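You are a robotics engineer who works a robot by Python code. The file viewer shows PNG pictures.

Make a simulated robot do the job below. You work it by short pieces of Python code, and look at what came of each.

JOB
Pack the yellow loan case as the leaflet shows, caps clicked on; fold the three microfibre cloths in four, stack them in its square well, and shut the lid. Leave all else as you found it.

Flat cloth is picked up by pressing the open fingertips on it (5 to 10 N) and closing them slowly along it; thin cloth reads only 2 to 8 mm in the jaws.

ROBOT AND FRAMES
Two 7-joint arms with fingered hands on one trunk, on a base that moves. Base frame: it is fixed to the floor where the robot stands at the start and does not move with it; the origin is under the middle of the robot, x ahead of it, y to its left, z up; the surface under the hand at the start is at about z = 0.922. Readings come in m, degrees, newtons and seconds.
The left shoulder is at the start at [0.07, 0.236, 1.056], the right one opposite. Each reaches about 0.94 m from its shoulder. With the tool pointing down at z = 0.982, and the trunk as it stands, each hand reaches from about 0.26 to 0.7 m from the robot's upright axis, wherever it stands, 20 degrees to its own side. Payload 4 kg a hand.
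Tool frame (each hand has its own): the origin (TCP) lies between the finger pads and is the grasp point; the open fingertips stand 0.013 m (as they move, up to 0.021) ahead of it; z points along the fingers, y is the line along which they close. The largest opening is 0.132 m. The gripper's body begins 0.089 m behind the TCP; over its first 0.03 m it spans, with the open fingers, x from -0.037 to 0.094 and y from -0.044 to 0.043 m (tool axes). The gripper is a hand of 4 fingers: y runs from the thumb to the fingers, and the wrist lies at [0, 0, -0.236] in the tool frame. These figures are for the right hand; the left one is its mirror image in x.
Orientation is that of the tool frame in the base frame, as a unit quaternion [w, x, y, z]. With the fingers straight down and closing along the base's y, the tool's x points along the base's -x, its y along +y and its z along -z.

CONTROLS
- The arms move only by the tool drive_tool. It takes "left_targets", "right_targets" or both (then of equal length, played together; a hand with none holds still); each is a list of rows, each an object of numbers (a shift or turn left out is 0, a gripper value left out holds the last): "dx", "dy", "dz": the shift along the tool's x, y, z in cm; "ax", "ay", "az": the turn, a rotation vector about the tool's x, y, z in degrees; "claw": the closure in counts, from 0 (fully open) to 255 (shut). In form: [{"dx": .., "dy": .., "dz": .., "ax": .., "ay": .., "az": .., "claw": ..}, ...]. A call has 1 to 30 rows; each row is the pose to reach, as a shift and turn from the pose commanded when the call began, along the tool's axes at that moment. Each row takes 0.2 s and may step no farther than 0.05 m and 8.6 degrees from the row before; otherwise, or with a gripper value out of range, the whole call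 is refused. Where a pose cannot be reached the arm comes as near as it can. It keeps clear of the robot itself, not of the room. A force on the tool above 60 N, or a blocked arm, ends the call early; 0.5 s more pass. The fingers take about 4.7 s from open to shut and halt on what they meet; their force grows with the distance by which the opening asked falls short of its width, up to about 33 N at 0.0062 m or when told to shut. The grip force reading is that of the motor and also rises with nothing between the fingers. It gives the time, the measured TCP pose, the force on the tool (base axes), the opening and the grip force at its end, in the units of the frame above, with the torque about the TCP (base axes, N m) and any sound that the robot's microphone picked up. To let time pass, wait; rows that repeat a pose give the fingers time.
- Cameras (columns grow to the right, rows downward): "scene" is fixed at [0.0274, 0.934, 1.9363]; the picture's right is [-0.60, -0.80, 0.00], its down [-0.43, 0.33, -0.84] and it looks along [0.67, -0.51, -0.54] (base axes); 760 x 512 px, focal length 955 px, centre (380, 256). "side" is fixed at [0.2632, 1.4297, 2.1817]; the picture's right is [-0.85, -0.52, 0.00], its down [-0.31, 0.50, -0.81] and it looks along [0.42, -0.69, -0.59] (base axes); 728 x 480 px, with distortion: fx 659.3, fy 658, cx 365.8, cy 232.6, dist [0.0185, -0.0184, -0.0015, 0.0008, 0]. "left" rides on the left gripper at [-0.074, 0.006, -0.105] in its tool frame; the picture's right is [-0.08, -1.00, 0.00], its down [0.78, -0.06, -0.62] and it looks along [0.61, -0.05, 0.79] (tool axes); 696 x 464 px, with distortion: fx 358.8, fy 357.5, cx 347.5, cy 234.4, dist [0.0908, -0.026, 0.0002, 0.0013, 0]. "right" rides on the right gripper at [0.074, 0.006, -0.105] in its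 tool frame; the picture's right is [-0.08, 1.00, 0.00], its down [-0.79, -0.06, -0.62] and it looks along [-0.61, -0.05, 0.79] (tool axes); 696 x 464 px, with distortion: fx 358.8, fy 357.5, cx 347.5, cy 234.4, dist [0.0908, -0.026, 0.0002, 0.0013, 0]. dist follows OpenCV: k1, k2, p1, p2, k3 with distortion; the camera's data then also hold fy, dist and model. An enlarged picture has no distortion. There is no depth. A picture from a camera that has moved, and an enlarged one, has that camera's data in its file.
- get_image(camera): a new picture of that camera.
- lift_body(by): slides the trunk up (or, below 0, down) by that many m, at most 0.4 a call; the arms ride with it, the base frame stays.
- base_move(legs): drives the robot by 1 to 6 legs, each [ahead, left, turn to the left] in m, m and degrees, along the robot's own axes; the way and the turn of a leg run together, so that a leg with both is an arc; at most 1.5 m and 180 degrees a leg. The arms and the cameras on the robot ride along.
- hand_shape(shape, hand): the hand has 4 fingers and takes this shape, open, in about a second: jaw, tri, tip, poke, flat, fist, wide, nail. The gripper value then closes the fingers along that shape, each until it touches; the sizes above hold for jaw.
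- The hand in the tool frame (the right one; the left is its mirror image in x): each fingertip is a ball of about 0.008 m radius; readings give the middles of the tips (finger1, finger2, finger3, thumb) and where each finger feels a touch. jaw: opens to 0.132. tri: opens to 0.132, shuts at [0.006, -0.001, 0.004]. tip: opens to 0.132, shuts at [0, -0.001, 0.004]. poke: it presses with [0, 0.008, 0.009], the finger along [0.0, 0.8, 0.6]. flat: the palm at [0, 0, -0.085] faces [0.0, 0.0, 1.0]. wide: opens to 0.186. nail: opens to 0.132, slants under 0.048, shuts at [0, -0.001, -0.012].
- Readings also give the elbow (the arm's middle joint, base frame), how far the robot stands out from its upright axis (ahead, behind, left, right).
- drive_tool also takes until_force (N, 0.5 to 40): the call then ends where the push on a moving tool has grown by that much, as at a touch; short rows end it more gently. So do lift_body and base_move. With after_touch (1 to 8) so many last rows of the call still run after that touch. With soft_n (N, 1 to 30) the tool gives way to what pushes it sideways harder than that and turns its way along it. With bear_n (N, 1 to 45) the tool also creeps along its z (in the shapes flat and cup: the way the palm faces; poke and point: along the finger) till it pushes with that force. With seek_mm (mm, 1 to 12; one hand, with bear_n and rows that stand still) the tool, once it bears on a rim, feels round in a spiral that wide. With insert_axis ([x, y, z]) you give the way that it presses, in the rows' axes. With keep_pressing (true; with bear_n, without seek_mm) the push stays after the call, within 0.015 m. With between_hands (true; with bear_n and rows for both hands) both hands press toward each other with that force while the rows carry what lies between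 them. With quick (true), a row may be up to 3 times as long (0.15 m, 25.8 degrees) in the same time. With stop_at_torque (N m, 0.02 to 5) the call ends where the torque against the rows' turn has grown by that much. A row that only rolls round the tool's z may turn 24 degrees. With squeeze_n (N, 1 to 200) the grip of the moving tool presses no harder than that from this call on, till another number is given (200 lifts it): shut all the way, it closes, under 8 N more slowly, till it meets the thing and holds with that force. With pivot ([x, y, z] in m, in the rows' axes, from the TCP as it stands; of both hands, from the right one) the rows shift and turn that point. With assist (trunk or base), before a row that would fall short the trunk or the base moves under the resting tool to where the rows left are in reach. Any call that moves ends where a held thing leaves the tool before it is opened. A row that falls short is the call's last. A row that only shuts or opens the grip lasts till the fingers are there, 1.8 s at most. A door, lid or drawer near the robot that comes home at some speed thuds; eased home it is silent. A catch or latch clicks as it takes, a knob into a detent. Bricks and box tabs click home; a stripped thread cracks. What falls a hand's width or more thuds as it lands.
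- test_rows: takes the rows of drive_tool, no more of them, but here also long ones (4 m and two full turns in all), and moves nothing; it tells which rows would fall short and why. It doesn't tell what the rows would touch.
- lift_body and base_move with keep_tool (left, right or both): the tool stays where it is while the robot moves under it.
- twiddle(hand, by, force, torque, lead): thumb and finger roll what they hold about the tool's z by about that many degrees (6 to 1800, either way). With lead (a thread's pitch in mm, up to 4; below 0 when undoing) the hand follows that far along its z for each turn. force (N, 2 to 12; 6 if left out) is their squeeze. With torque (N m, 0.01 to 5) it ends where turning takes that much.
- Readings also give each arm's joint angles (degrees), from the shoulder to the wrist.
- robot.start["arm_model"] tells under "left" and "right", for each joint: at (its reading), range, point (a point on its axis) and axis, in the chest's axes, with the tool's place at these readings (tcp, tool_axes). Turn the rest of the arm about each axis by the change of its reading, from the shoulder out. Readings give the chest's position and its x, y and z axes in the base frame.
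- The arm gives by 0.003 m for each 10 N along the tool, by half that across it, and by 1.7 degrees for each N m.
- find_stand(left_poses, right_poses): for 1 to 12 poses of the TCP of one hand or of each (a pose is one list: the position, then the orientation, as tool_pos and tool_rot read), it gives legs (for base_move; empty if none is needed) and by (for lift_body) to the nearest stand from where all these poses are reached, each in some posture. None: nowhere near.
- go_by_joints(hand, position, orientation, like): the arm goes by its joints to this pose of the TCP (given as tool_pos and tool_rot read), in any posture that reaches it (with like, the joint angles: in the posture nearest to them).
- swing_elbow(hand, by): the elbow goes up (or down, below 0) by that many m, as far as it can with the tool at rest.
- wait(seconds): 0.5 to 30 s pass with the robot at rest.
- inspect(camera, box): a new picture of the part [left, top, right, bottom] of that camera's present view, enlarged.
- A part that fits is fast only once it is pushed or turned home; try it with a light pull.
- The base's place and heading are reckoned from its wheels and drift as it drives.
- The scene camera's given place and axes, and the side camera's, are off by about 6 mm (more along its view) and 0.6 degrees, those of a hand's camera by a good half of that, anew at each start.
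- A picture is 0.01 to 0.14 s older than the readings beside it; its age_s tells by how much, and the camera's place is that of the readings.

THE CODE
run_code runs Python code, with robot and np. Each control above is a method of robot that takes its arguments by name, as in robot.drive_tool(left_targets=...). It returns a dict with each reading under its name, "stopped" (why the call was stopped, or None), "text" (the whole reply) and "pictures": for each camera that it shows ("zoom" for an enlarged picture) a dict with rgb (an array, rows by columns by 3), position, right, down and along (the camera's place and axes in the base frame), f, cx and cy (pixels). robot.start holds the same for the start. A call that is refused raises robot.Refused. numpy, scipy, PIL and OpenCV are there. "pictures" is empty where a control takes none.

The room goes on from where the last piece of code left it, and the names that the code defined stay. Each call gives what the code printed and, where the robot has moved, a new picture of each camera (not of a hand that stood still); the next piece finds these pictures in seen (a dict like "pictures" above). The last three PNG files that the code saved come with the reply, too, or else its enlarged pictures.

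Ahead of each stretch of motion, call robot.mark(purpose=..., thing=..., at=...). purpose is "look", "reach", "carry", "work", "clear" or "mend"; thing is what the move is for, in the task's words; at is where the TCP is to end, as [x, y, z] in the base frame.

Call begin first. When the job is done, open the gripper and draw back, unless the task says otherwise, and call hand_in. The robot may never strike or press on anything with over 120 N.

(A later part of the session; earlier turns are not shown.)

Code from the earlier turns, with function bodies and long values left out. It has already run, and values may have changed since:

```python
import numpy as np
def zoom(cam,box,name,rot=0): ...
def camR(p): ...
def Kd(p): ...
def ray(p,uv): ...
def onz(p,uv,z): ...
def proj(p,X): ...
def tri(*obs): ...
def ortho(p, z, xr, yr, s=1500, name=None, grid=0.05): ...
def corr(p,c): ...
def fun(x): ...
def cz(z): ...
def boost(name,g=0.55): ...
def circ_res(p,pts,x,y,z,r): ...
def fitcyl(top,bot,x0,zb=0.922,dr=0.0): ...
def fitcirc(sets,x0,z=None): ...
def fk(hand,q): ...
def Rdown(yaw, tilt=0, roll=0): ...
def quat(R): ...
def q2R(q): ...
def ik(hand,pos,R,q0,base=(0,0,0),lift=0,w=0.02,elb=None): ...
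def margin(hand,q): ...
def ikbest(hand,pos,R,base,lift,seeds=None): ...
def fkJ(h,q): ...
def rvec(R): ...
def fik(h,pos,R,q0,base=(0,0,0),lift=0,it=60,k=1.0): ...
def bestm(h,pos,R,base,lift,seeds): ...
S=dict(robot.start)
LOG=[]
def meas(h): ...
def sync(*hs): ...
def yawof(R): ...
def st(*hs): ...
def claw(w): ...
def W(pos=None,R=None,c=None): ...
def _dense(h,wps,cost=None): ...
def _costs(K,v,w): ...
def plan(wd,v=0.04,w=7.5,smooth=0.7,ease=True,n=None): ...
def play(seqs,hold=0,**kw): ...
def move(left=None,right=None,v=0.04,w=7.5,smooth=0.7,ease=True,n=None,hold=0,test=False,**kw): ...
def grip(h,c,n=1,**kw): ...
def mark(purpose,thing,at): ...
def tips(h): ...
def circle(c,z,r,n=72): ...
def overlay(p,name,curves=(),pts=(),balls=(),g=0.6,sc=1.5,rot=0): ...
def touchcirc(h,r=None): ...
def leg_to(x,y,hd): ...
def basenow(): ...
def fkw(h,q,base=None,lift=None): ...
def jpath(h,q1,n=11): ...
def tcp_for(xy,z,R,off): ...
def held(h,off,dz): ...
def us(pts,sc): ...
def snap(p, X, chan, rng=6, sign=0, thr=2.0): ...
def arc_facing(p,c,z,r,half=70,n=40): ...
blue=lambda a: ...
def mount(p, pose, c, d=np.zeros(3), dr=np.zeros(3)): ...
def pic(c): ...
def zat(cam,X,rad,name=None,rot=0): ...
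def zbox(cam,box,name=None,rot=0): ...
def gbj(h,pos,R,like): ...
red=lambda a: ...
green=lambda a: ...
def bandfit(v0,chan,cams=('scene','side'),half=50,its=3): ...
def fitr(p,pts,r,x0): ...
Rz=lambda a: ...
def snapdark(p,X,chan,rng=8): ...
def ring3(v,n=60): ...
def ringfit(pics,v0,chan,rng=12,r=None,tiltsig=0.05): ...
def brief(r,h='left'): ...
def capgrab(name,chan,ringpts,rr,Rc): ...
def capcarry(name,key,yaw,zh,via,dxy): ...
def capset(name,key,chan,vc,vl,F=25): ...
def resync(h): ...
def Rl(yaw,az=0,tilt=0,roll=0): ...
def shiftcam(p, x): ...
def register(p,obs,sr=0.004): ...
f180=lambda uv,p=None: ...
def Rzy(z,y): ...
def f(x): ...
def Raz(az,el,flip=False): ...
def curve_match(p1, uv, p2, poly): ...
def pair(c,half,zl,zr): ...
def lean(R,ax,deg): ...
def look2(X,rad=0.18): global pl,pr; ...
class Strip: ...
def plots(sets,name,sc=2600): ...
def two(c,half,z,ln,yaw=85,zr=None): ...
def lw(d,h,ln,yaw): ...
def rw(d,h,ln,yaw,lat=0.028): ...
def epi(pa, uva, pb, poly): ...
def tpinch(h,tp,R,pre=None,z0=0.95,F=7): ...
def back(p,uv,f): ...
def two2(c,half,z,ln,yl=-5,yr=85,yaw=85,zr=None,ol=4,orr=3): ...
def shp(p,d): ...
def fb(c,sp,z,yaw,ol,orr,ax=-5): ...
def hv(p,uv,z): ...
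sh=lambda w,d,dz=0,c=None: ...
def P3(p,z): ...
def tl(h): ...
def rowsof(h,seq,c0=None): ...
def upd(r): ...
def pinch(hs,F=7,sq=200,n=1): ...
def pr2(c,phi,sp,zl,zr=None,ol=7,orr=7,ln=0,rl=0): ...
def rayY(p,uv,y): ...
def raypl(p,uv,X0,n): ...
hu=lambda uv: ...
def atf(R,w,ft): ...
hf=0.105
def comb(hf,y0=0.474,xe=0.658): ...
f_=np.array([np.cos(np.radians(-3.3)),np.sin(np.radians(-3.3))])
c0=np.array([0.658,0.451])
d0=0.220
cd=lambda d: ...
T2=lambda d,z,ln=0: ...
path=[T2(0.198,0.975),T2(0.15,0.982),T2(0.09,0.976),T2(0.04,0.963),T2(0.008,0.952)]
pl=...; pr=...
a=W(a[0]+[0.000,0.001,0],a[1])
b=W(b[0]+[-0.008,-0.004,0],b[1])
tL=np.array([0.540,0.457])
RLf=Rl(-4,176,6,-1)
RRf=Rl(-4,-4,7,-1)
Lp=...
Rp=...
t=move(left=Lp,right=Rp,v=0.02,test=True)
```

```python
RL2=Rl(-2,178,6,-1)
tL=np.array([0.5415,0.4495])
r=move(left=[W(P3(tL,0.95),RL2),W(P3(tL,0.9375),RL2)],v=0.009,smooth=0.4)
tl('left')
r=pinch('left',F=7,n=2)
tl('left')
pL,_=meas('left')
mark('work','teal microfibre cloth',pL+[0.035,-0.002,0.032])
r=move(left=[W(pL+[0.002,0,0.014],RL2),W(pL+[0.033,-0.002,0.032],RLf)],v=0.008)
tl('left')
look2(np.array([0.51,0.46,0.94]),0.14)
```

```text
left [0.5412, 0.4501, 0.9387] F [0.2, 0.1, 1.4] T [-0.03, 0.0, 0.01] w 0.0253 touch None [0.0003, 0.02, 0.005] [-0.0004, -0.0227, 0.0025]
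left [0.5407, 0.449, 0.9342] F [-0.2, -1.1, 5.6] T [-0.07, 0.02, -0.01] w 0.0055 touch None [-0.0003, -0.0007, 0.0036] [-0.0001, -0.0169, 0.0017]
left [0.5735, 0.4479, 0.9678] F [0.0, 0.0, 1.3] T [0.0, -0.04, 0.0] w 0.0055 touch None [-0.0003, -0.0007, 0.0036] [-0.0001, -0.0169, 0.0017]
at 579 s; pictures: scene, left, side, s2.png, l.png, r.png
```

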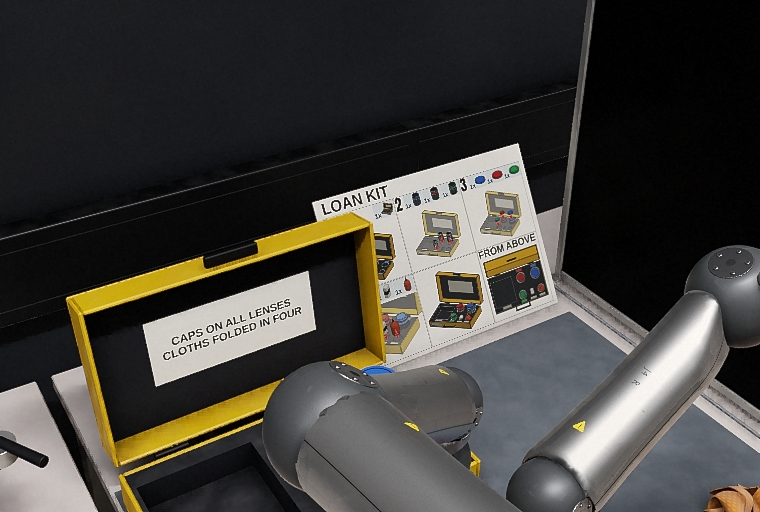

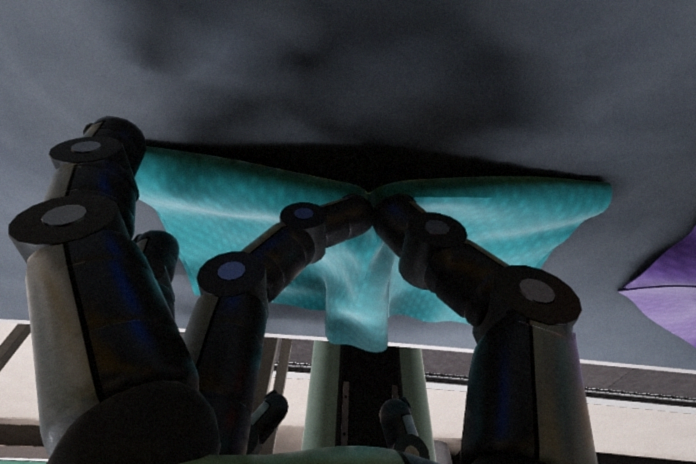

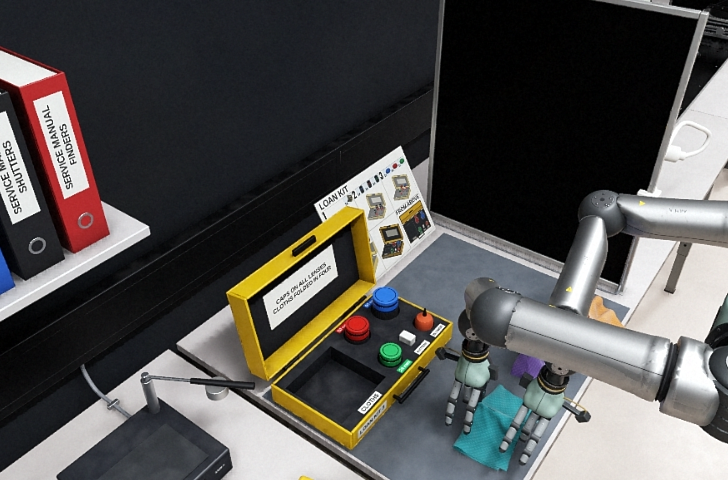

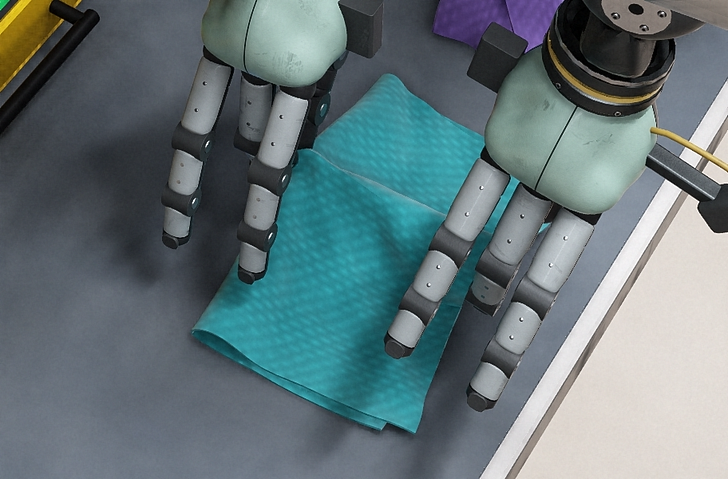

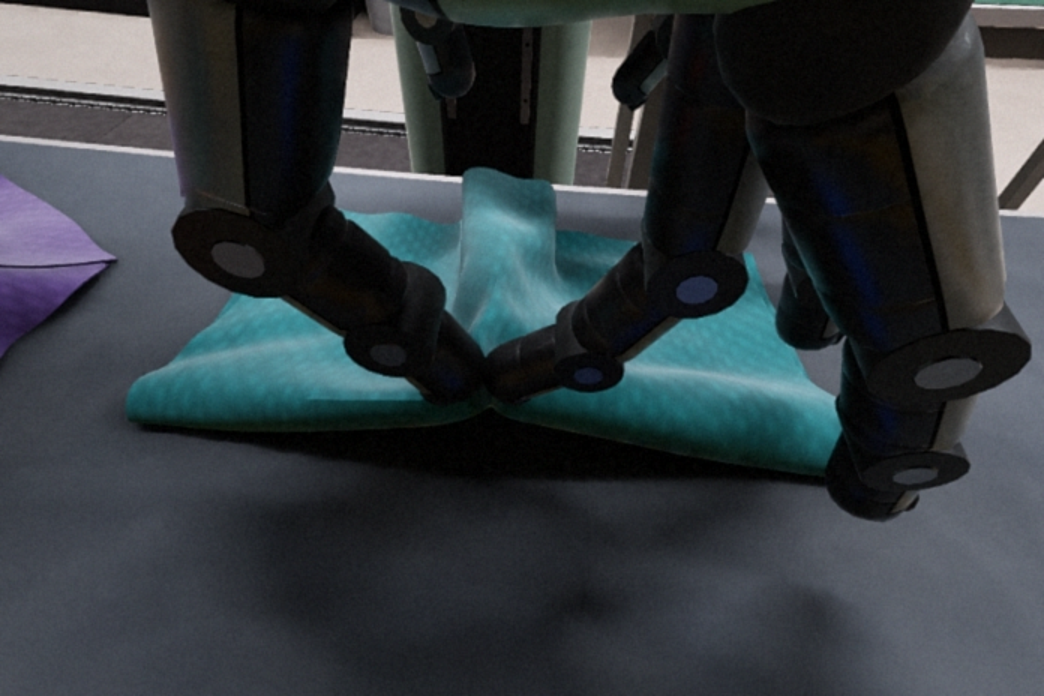

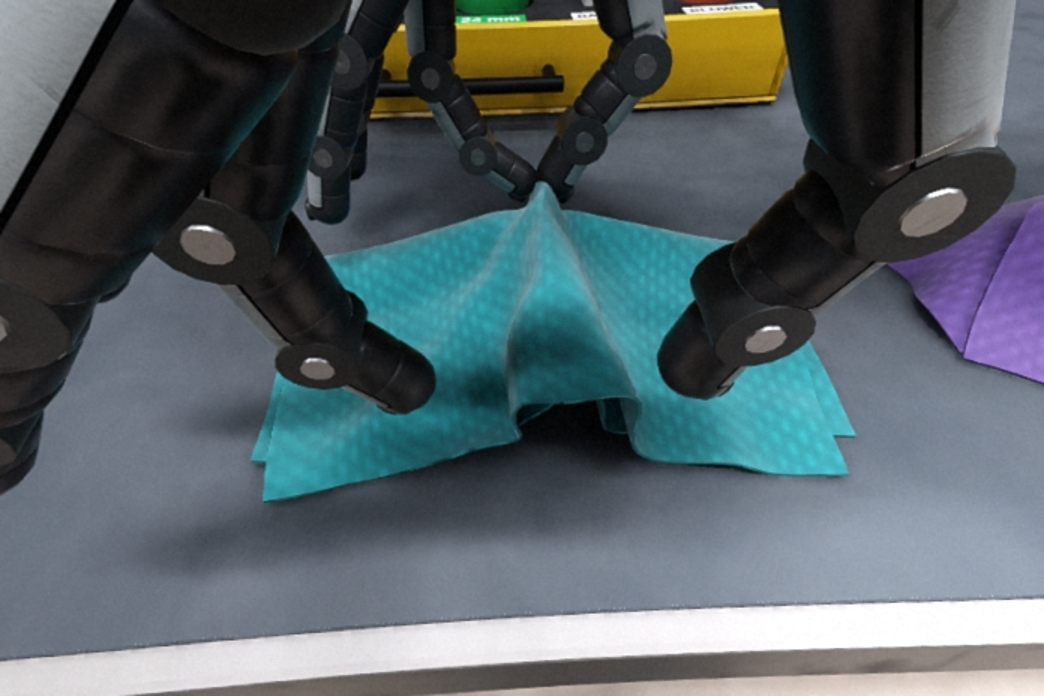

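```python
ortho(pr,0.926,(0.40,0.53),(0.33,0.59),3600,'b.png',0.01)
zat('right',np.array([0.45,0.46,0.935]),0.045,'a.png',180)
print(pr['position'])
```

```text
[0.346 0.477 1.087]
at 579 s; pictures: b.png, a.png
```

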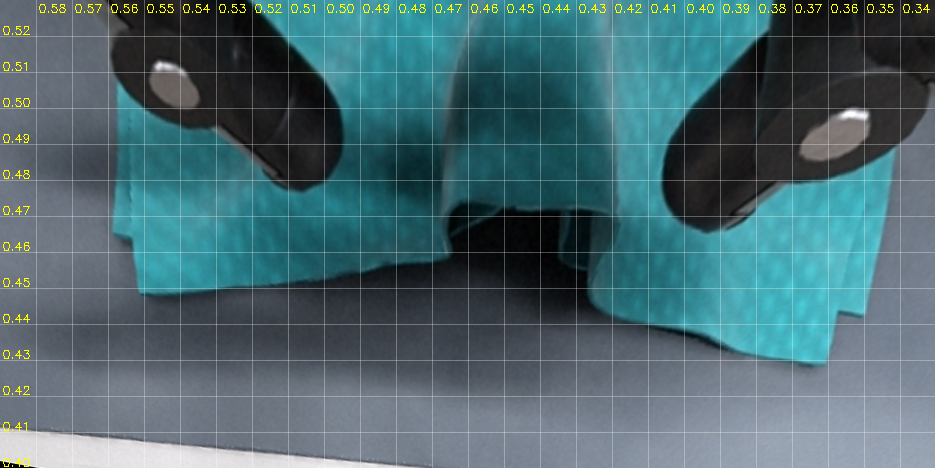

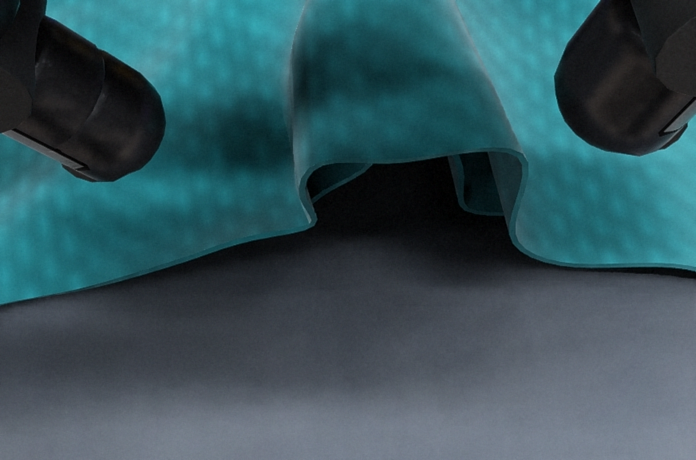

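```python
RR2=Rl(-2,-2,6,-1)
tR=np.array([0.472,0.448])
mark('reach','teal microfibre cloth',P3(tR,0.9435))
r=move(right=[W([0.462,0.449,0.972],RR2,claw(0.052)),W(P3(tR,0.9435),RR2,claw(0.05))],v=0.012,smooth=0.4)
tl('right')
zat('right',P3(tR,0.94),0.045,'a.png',180)
r=grip('right',255)
tl('right'); print(r['stopped'])
zat('right',P3(tR,0.94),0.045,'b.png',180)
```

```text
right [0.4725, 0.4478, 0.9436] F [-0.1, 0.2, -0.2] T [-0.03, -0.02, 0.0] w 0.0508 touch None [0.0, 0.0336, 0.0057] [0.0002, -0.0362, 0.0042]
right [0.4722, 0.4478, 0.9438] F [-0.2, 0.2, -0.1] T [-0.03, -0.04, 0.01] w 0.0 touch None [-0.0003, 0.0081, 0.0067] [0.0006, -0.0091, 0.0046]
None
at 584 s; pictures: scene, right, side, a.png, b.png
```

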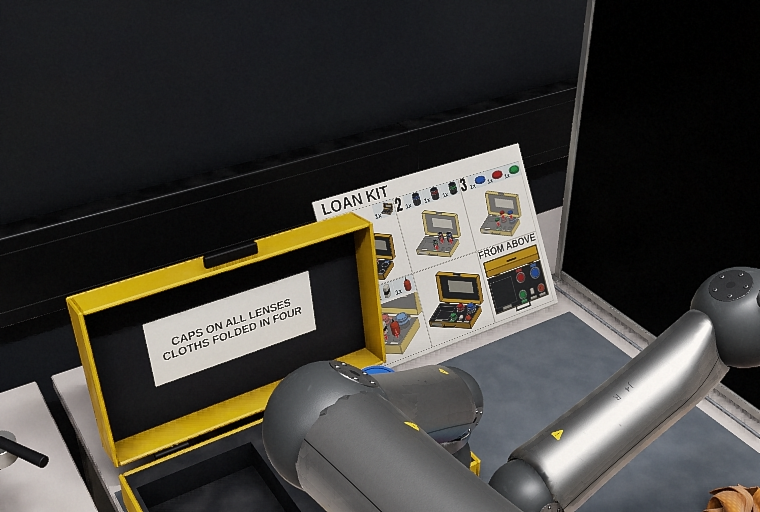

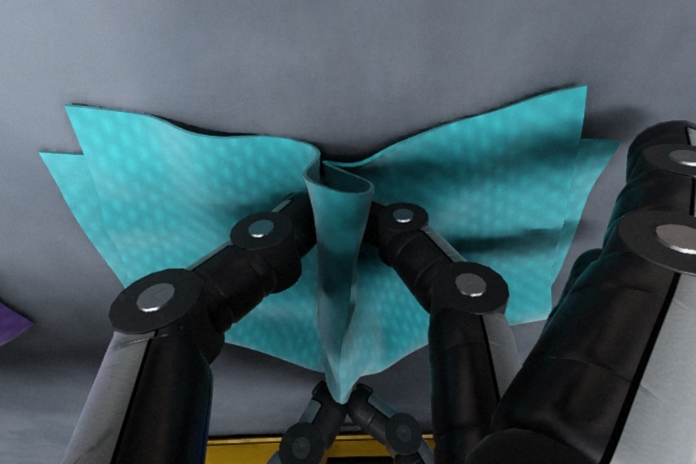

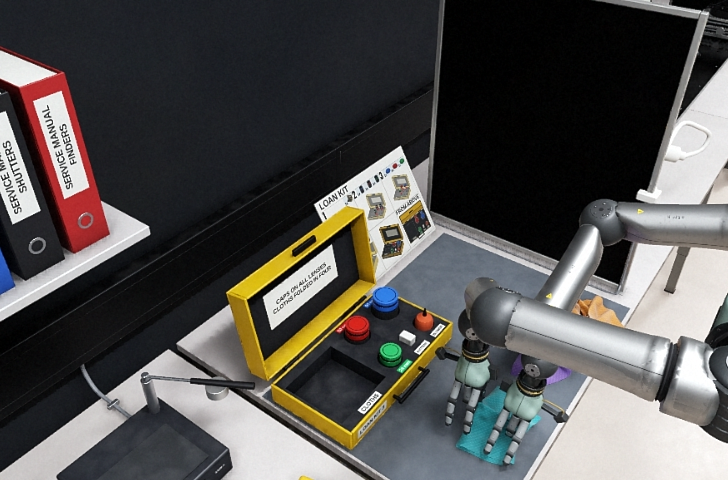

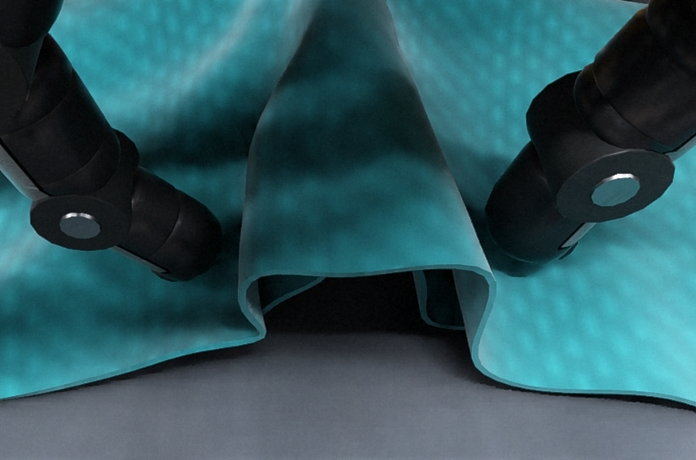

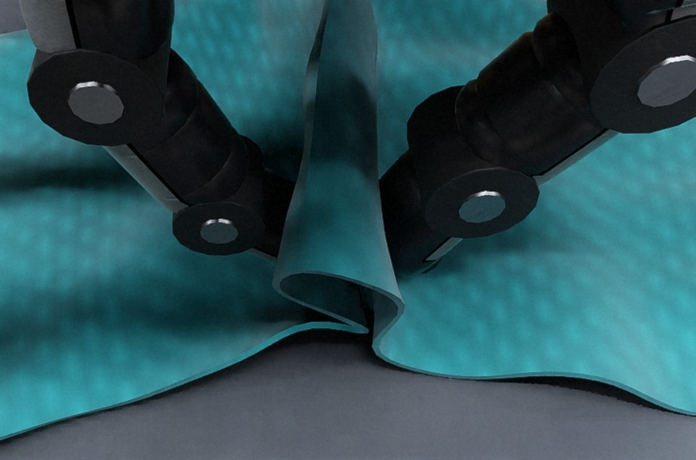

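```python
mark('carry','teal microfibre cloth',[0.47,0.448,1.0])
path=[pr2((0.523,0.449),0,0.100,0.985,0.97,ol=7,orr=7,rl=-1),pr2((0.523,0.45),1,0.100,1.01,0.998,ol=9,orr=9,rl=0)]
r=move(left=[p[0] for p in path],right=[p[1] for p in path],v=0.012,w=5)
tl('left');tl('right')
look2(np.array([0.52,0.45,0.97]),0.14)
```

```text
left [0.5728, 0.4519, 1.0116] F [0.5, -0.2, 0.7] T [0.03, 0.06, -0.01] w 0.0055 touch None [-0.0003, -0.0007, 0.0036] [-0.0001, -0.0169, 0.0017]
right [0.4729, 0.4488, 0.9975] F [0.1, 0.0, -0.3] T [0.01, 0.02, 0.0] w 0.0 touch None [-0.0003, 0.0081, 0.0067] [0.0006, -0.0091, 0.0046]
at 586 s; pictures: scene, right, left, side, s2.png, l.png, r.png
```

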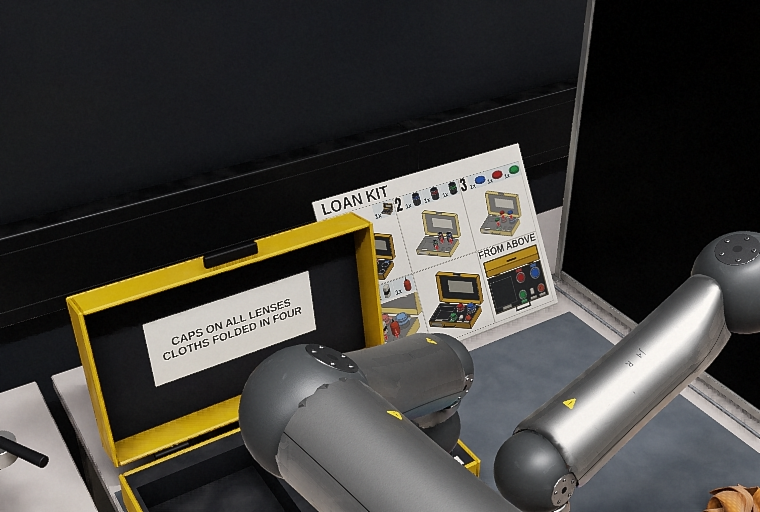

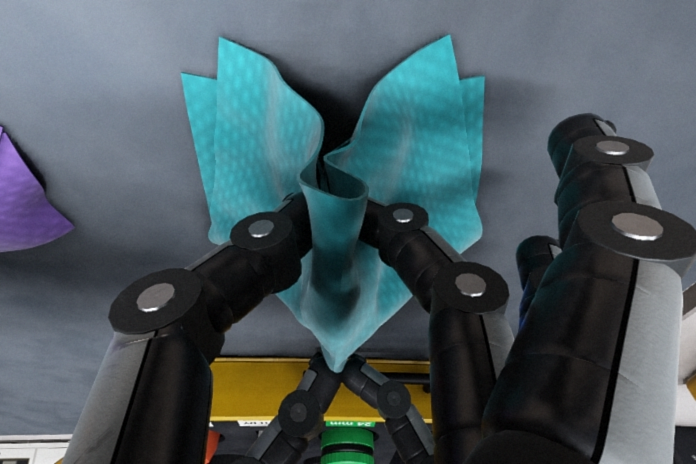

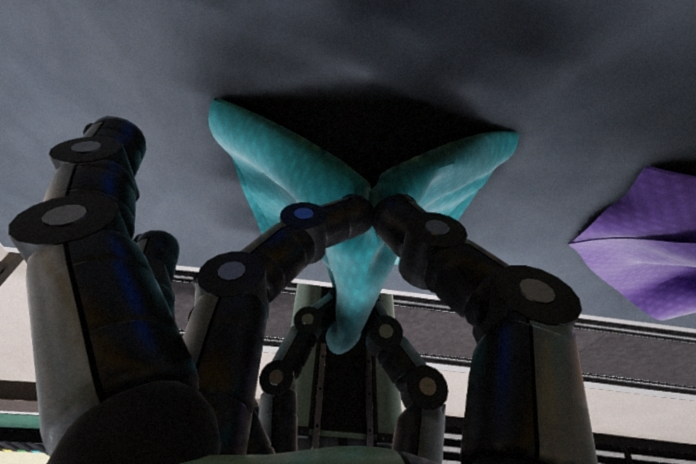

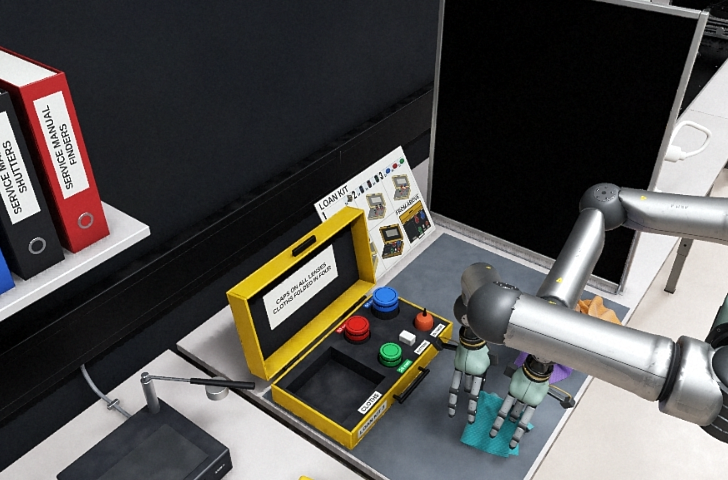

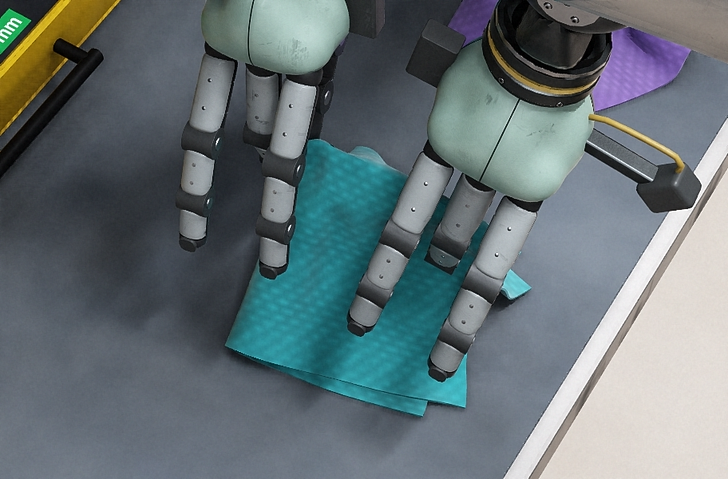

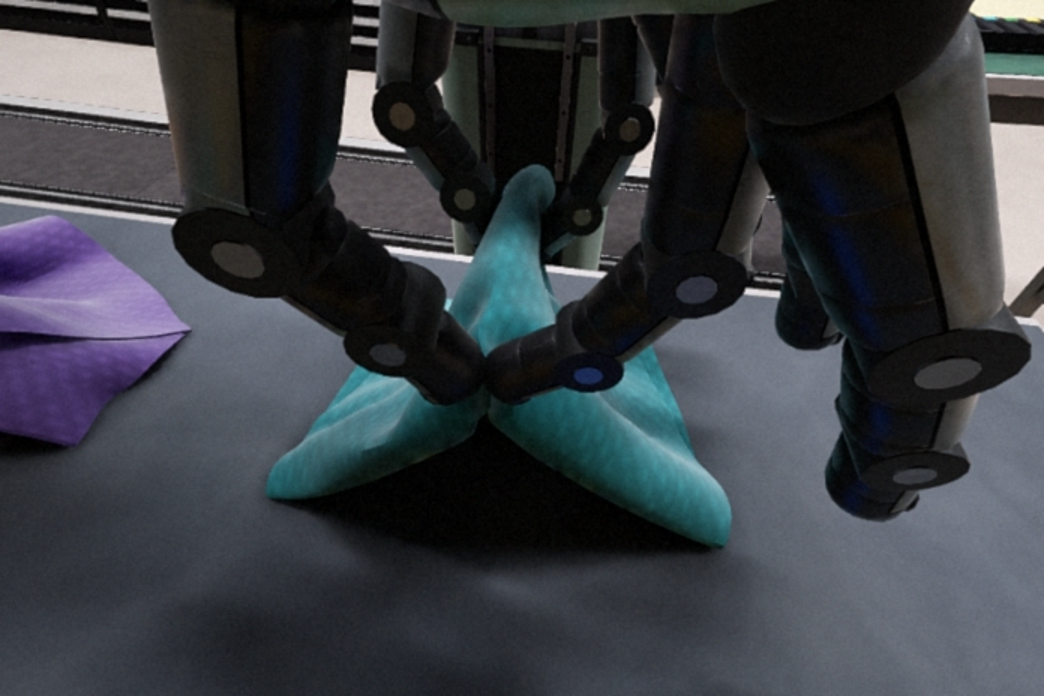

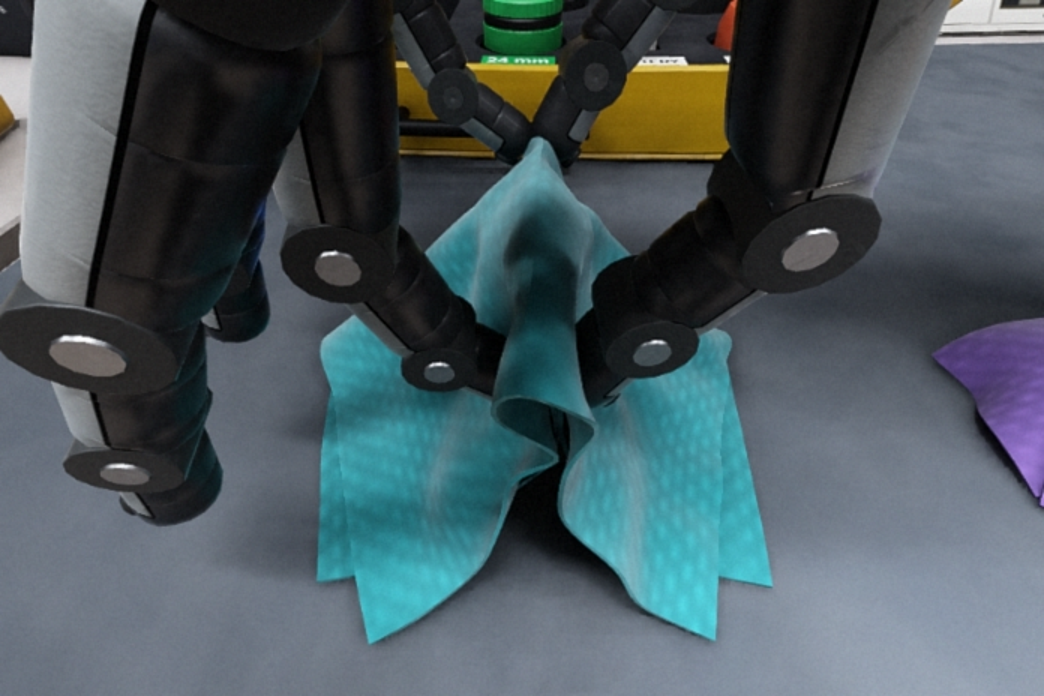

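```python
b_,l_=basenow(); print(b_,l_)
qr=np.array(S['right_joint angles']); ql=np.array(S['left_joint angles'])
sl=[[88,25,-124,73,-52,10,-38],[85,10,-124,45,-55,15,-40]]; sr=[[86,-2,-126,57,-53,17,-25],[85,-10,-126,40,-53,17,-25]]
for bx,by,hd in [(0.15,0.45,-5.9),(0.18,0.43,-5.9),(0.18,0.50,-5.9),(0.20,0.43,-5.9),(0.18,0.43,5),(0.20,0.50,-5.9),(0.20,0.56,-5.9)]:
    for dl in (0,-0.12):
        o=[]
        for ln in (0,-10,-20):
            L,R_=pr2((0.925,0.559),85,0.10,0.98,0.97,ol=9,orr=9,ln=ln)
            base=np.array([bx,by,hd]) if abs(b_[2])>0.5 else np.array([bx,by,np.radians(hd)])
            ml,q1,_=bestm('left',L[0],L[1],base,l_+dl,sl); mr,q2,_=bestm('right',R_[0],R_[1],base,l_+dl,sr)
            o.append((round(ml),round(mr),int(q1[3]),int(q2[3])))
        print(bx,by,hd,dl,o)
```

```text
(0.0408, 0.4154, -5.9) 0.4077000000000002
0.15 0.45 -5.9 0 [(-52, -68, 15, 19), (4, -58, 17, 7), (30, -55, 44, 13)]
0.15 0.45 -5.9 -0.12 [(-15, -60, 18, 18), (24, -55, 35, -7), (31, -50, 58, 10)]
0.18 0.43 -5.9 0 [(-12, -58, 14, 5), (27, -56, 37, 2), (31, -52, 57, 14)]
0.18 0.43 -5.9 -0.12 [(6, -59, 25, 39), (28, -52, 53, 3), (32, -7, 69, 18)]
0.18 0.5 -5.9 0 [(-19, -57, 11, 2), (26, -53, 33, 11), (31, -23, 55, 11)]
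0.18 0.5 -5.9 -0.12 [(4, -53, 24, 20), (28, -15, 50, 18), (32, 9, 68, 33)]
0.2 0.43 -5.9 0 [(6, -59, 20, 37), (29, -53, 48, 2), (31, -50, 64, 8)]
0.2 0.43 -5.9 -0.12 [(19, -57, 38, 42), (28, -28, 61, 12), (32, -2, 76, 27)]
0.18 0.43 5 0 [(-54, -54, 3, 1), (-20, -51, 10, 5), (28, 8, 35, 20)]
0.18 0.43 5 -0.12 [(-50, -50, 9, 9), (15, 8, 26, 24), (31, 19, 52, 45)]
0.2 0.5 -5.9 0 [(1, -54, 19, 21), (29, -51, 45, 3), (32, 4, 62, 21)]
0.2 0.5 -5.9 -0.12 [(18, -51, 35, 16), (28, 2, 60, 25), (33, 14, 74, 45)]
0.2 0.56 -5.9 0 [(-9, -53, 17, 13), (29, -12, 39, 15), (32, 17, 58, 36)]
0.2 0.56 -5.9 -0.12 [(13, -17, 28, 18), (28, 13, 55, 33), (33, 24, 70, 55)]
at 586 s; pictures: none, as the robot has not moved
```

```python
seenb=[]
for L in LOG:
    k=L.get('robot x, y, heading')
    if k and (not seenb or np.abs(np.array(k)-seenb[-1]).max()>0.01 and np.abs(np.array(k[:2])-seenb[-1][:2]).max()>0.01):
        seenb.append(np.array(k)); print(L.get('clock'),k,L.get('chest position'),L.get('stands out'))
res=[]
for bx in (0.18,0.20,0.22):
  for by in (0.42,0.48,0.54):
    for hd in (-5.9,2,8,14):
      for dl in (-0.08,-0.16):
        L,R_=pr2((0.925,0.559),85,0.10,0.98,0.97,ol=9,orr=9,ln=-8)
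        base=np.array([bx,by,hd])
        ml,q1,_=bestm('left',L[0],L[1],base,l_+dl,sl[:1]); mr,q2,_=bestm('right',R_[0],R_[1],base,l_+dl,sr[:1])
        res.append((min(ml,mr),bx,by,hd,dl,round(ml),round(mr),int(q1[3]),int(q2[3])))
for x in sorted(res,reverse=True)[:30]: print(np.round(x,2))
```

```text
2.6 [-0.0014, 0.0009, -0.0] [0.0025, 0.001, 1.0551] [0.58, 0.29, 0.5, 0.36]
13.5 [0.1345, 0.1102, -30.4] [0.1365, 0.1104, 1.4253] [0.58, 0.29, 0.51, 0.35]
170.1 [0.0406, 0.4157, -5.9] [0.0413, 0.4191, 1.4524] [0.55, 0.29, 0.6, 0.35]
[25.12  0.22  0.54  2.   -0.16 25.   26.   49.   58.  ]
[24.02  0.22  0.54  2.   -0.08 24.   28.   41.   52.  ]
[22.03  0.22  0.42  8.   -0.16 23.   22.   42.   49.  ]
[20.88  0.22  0.48  8.   -0.16 21.   26.   40.   61.  ]
[20.85  0.22  0.48  2.   -0.16 25.   21.   54.   49.  ]
[20.83  0.2   0.54  2.   -0.16 21.   26.   37.   49.  ]
[19.52  0.22  0.42  8.   -0.08 22.   20.   33.   41.  ]
[18.25  0.22  0.48  2.   -0.08 27.   18.   47.   41.  ]
[17.45  0.22  0.48  8.   -0.08 17.   28.   31.   54.  ]
[17.23  0.2   0.54  2.   -0.08 17.   24.   28.   41.  ]
[16.06  0.2   0.48  2.   -0.16 24.   16.   43.   38.  ]
[14.26  0.22  0.54 -5.9  -0.16 25.   14.   64.   41.  ]
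[14.21  0.2   0.42  8.   -0.16 14.   18.   28.   39.  ]
[12.49  0.22  0.54  8.   -0.16 12.   26.   34.   68.  ]
[12.08  0.2   0.48  2.   -0.08 24.   12.   34.   28.  ]
[11.29  0.2   0.48  8.   -0.16 11.   25.   28.   53.  ]
[10.61  0.22  0.54 -5.9  -0.08 29.   11.   58.   31.  ]
[ 9.92  0.18  0.48  2.   -0.16 16.   10.   29.   27.  ]
[ 9.6   0.22  0.42 14.   -0.16 10.   25.   27.   61.  ]
[ 9.08  0.22  0.54  8.   -0.08  9.   28.   26.   62.  ]
[ 8.67  0.18  0.54  2.   -0.16  9.   22.   26.   38.  ]
[ 8.43  0.22  0.42  2.   -0.16 25.    8.   55.   35.  ]
[ 8.12  0.2   0.54 -5.9  -0.16 25.    8.   55.   30.  ]
[ 6.41  0.2   0.42  8.   -0.08  6.   14.   22.   29.  ]
[ 6.4   0.22  0.48 14.   -0.16  6.   26.   27.   70.  ]
[ 4.51  0.22  0.42  2.   -0.08 27.    5.   49.   26.  ]
[ 3.58  0.2   0.54  8.   -0.16  4.   26.   25.   61.  ]
[ 3.34  0.2   0.42  2.   -0.16 24.    3.   45.   26.  ]
[ 2.95  0.22  0.48 -5.9  -0.16 25.    3.   67.   32.  ]
[ 2.27  0.2   0.48  8.   -0.08  2.   27.   21.   45.  ]
at 586 s; pictures: none, as the robot has not moved
```

```python
for base in [(0.21,0.50,3),(0.21,0.52,2),(0.22,0.50,3),(0.21,0.48,5)]:
  for dl in (0,-0.06,-0.12):
    o=[]
    for (x,z,ln) in [(0.70,1.10,0),(0.80,1.03,0),(0.87,1.0,-6),(0.92,0.985,-8),(0.92,0.985,-13),(0.92,1.09,-13)]:
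        L,R_=pr2((x,0.5633-(x-0.8735)*0.092),85,0.10,z+0.005,z-0.005,ol=9,orr=9,ln=ln)
        ml,q1,_=bestm('left',L[0],L[1],np.array(base),l_+dl,sl[:1]); mr,q2,_=bestm('right',R_[0],R_[1],np.array(base),l_+dl,sr[:1])
        o.append((round(ml),round(mr)))
    print(base,dl,o)
```

```text
(0.21, 0.5, 3) 0 [(25, 26), (27, 28), (29, 27), (20, 18), (28, 23), (30, 28)]
(0.21, 0.5, 3) -0.06 [(24, 25), (25, 26), (28, 29), (25, 23), (29, 27), (28, 27)]
(0.21, 0.5, 3) -0.12 [(23, 25), (24, 25), (26, 26), (26, 25), (30, 28), (25, 25)]
(0.21, 0.52, 2) 0 [(25, 26), (27, 29), (29, 28), (20, 19), (28, 25), (30, 29)]
(0.21, 0.52, 2) -0.06 [(24, 25), (25, 27), (28, 29), (25, 24), (30, 28), (27, 27)]
(0.21, 0.52, 2) -0.12 [(23, 25), (24, 25), (26, 27), (26, 26), (30, 29), (25, 25)]
(0.22, 0.5, 3) 0 [(25, 26), (28, 28), (29, 28), (24, 21), (29, 25), (30, 29)]
(0.22, 0.5, 3) -0.06 [(24, 25), (25, 27), (28, 29), (27, 25), (30, 28), (28, 27)]
(0.22, 0.5, 3) -0.12 [(23, 25), (24, 25), (26, 26), (27, 27), (30, 29), (25, 25)]
(0.21, 0.48, 5) 0 [(25, 26), (27, 28), (28, 27), (14, 19), (26, 24), (29, 28)]
(0.21, 0.48, 5) -0.06 [(24, 25), (25, 26), (28, 28), (23, 23), (29, 27), (28, 27)]
(0.21, 0.48, 5) -0.12 [(23, 25), (24, 25), (26, 26), (25, 25), (29, 29), (25, 24)]
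at 586 s; pictures: none, as the robot has not moved
```

```python
path=[pr2((0.525,0.448),6,0.100,1.06,1.045,ol=9,orr=9),pr2((0.53,0.435),40,0.100,1.115,1.10,ol=10,orr=10),pr2((0.537,0.42),76,0.100,1.135,1.118,ol=10,orr=10)]
t=move(left=[p[0] for p in path],right=[p[1] for p in path],v=0.018,test=True)
if 'every row' in t['text']:
    mark('carry','teal microfibre cloth',[0.70,0.53,1.118])
    r=move(left=[p[0] for p in path],right=[p[1] for p in path],v=0.018,w=6)
    tl('left');tl('right')
    look2(np.array([0.537,0.42,1.07]),0.14)
    print(leg_to(0.21,0.50,3))
```

```text
14 rows: every row is in reach
left fingertips at the last pose, as now bent (base frame): [[0.478, 0.51, 1.128], [0.55, 0.469, 1.134], [0.468, 0.466, 1.136], [0.565, 0.466, 1.135]]
right fingertips at the last pose, as now bent (base frame): [[0.443, 0.369, 1.11], [0.517, 0.374, 1.111], [0.454, 0.413, 1.118], [0.534, 0.37, 1.113]]
left [0.5483, 0.4696, 1.136] F [0.3, -0.5, 1.0] T [0.07, 0.07, -0.02] w 0.0053 touch None [-0.0003, -0.0007, 0.0036] [-0.0001, -0.0169, 0.0017]
right [0.5245, 0.3713, 1.1183] F [-0.2, 1.0, -0.3] T [-0.1, -0.03, -0.02] w 0.0 touch None [-0.0003, 0.0081, 0.0067] [0.0002, -0.0095, 0.0042]
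[0.1672, 0.0889, 8.9]
at 590 s; pictures: scene, right, left, side, s2.png, l.png, r.png
```

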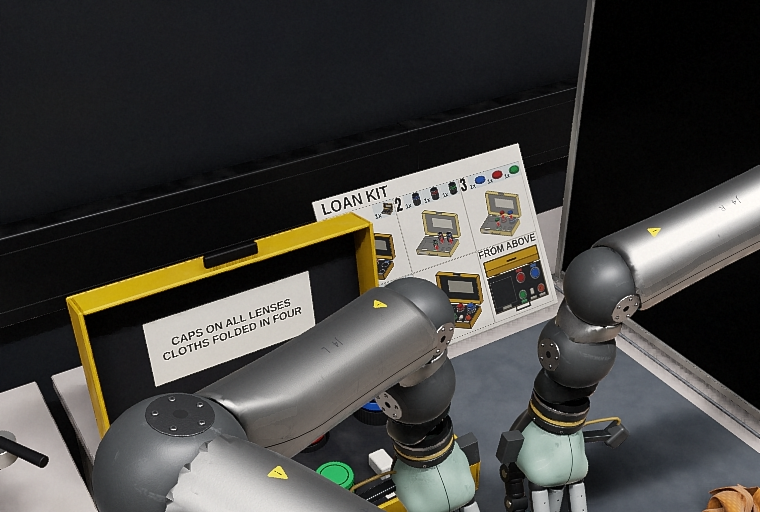

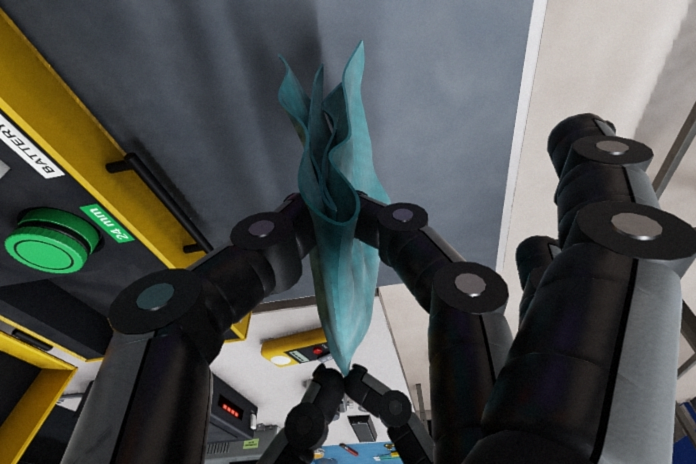

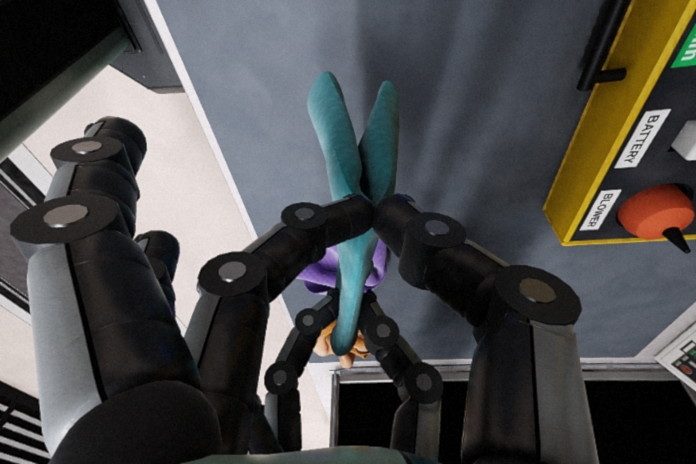

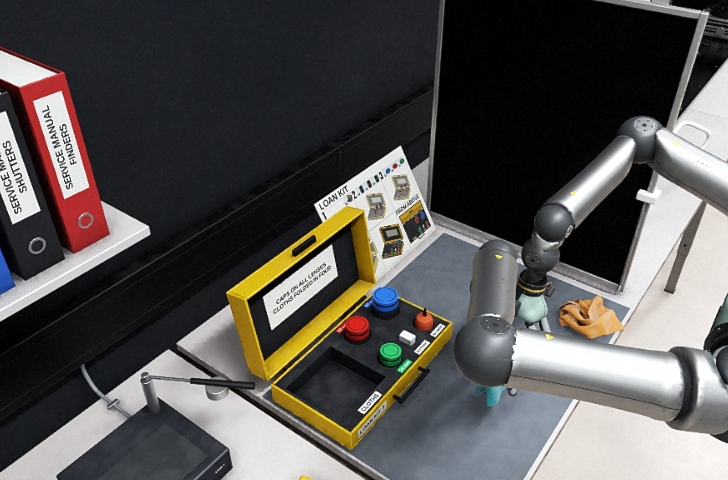

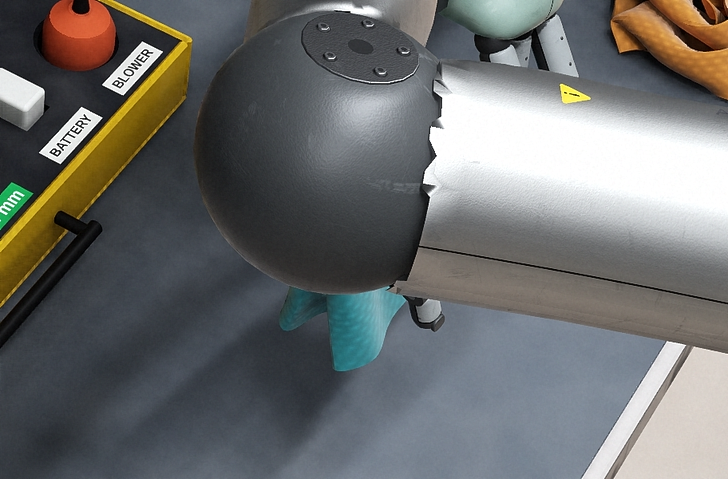

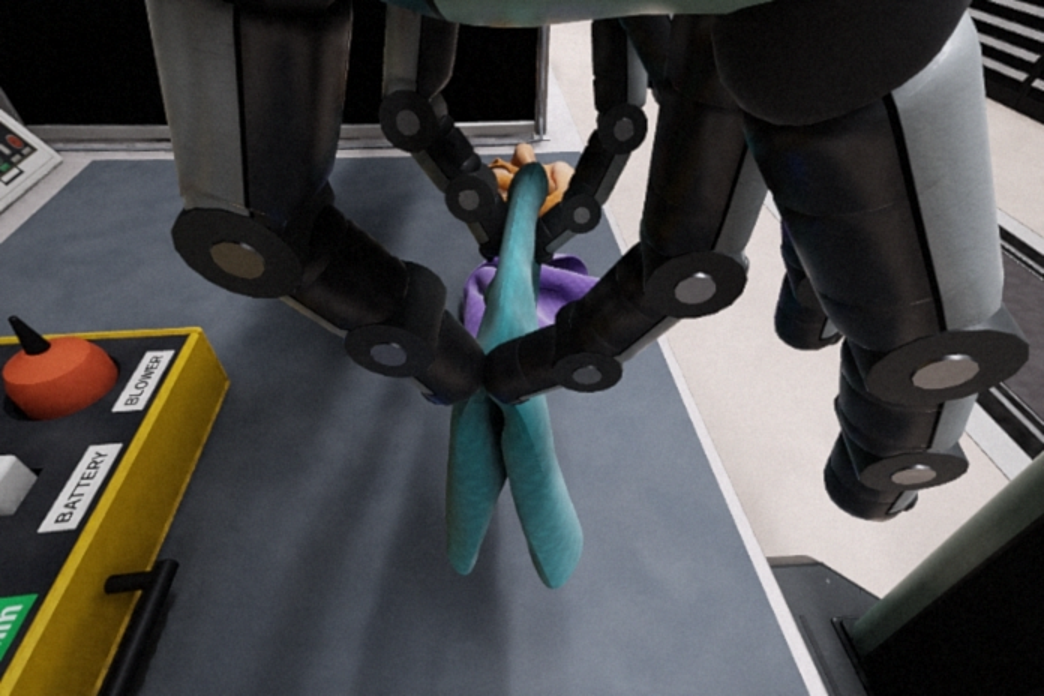

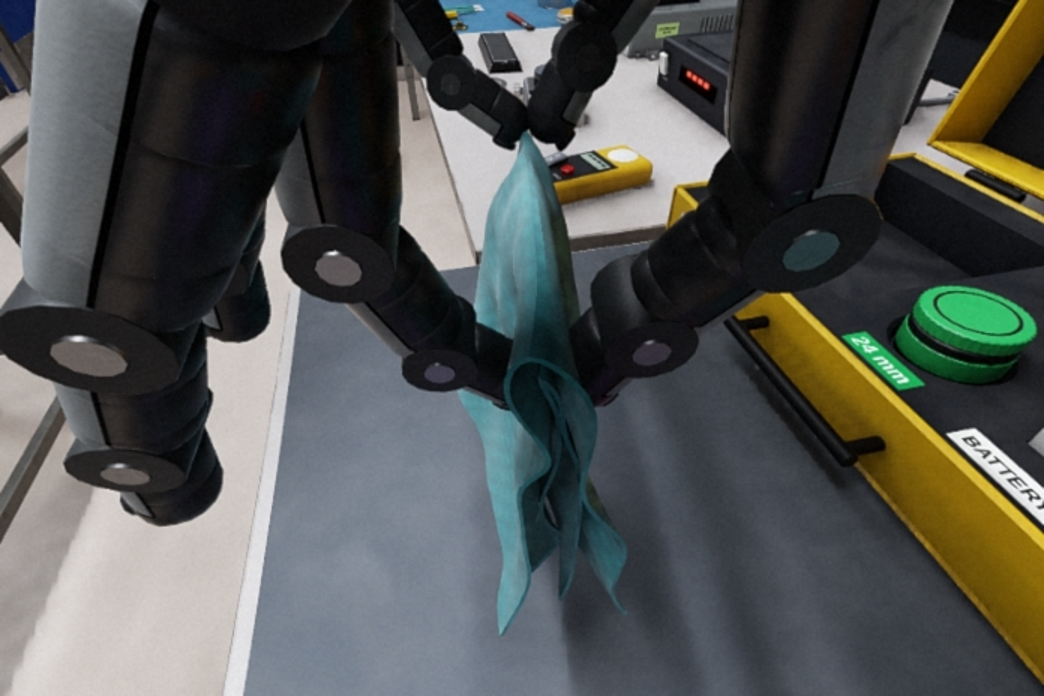

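```python
r=upd(robot.base_move(legs=[leg_to(0.21,0.50,3)])); sync()
print(r['stopped'],S['robot x, y, heading']); tl('left');tl('right')
look2(np.array([0.80,0.57,1.0]),0.18)
ortho(pl,0.9805,(0.72,1.02),(0.43,0.70),2400,'a.png',0.02)
ortho(pr,0.9805,(0.72,1.02),(0.43,0.70),2400,'b.png',0.02)
```

```text
None [0.2052, 0.4965, 3.0]
left [0.702, 0.6337, 1.1356] F [-0.6, -0.3, 1.0] T [0.03, -0.11, 0.02] w 0.0053 touch None [-0.0003, -0.0007, 0.0036] [-0.0001, -0.0169, 0.0017]
right [0.6933, 0.5332, 1.1172] F [0.2, 0.7, -0.3] T [-0.08, 0.04, 0.01] w 0.0 touch None [-0.0006, 0.0091, 0.0071] [0.0002, -0.0095, 0.0042]
at 593 s; pictures: scene, right, left, side, r.png, a.png, b.png
```

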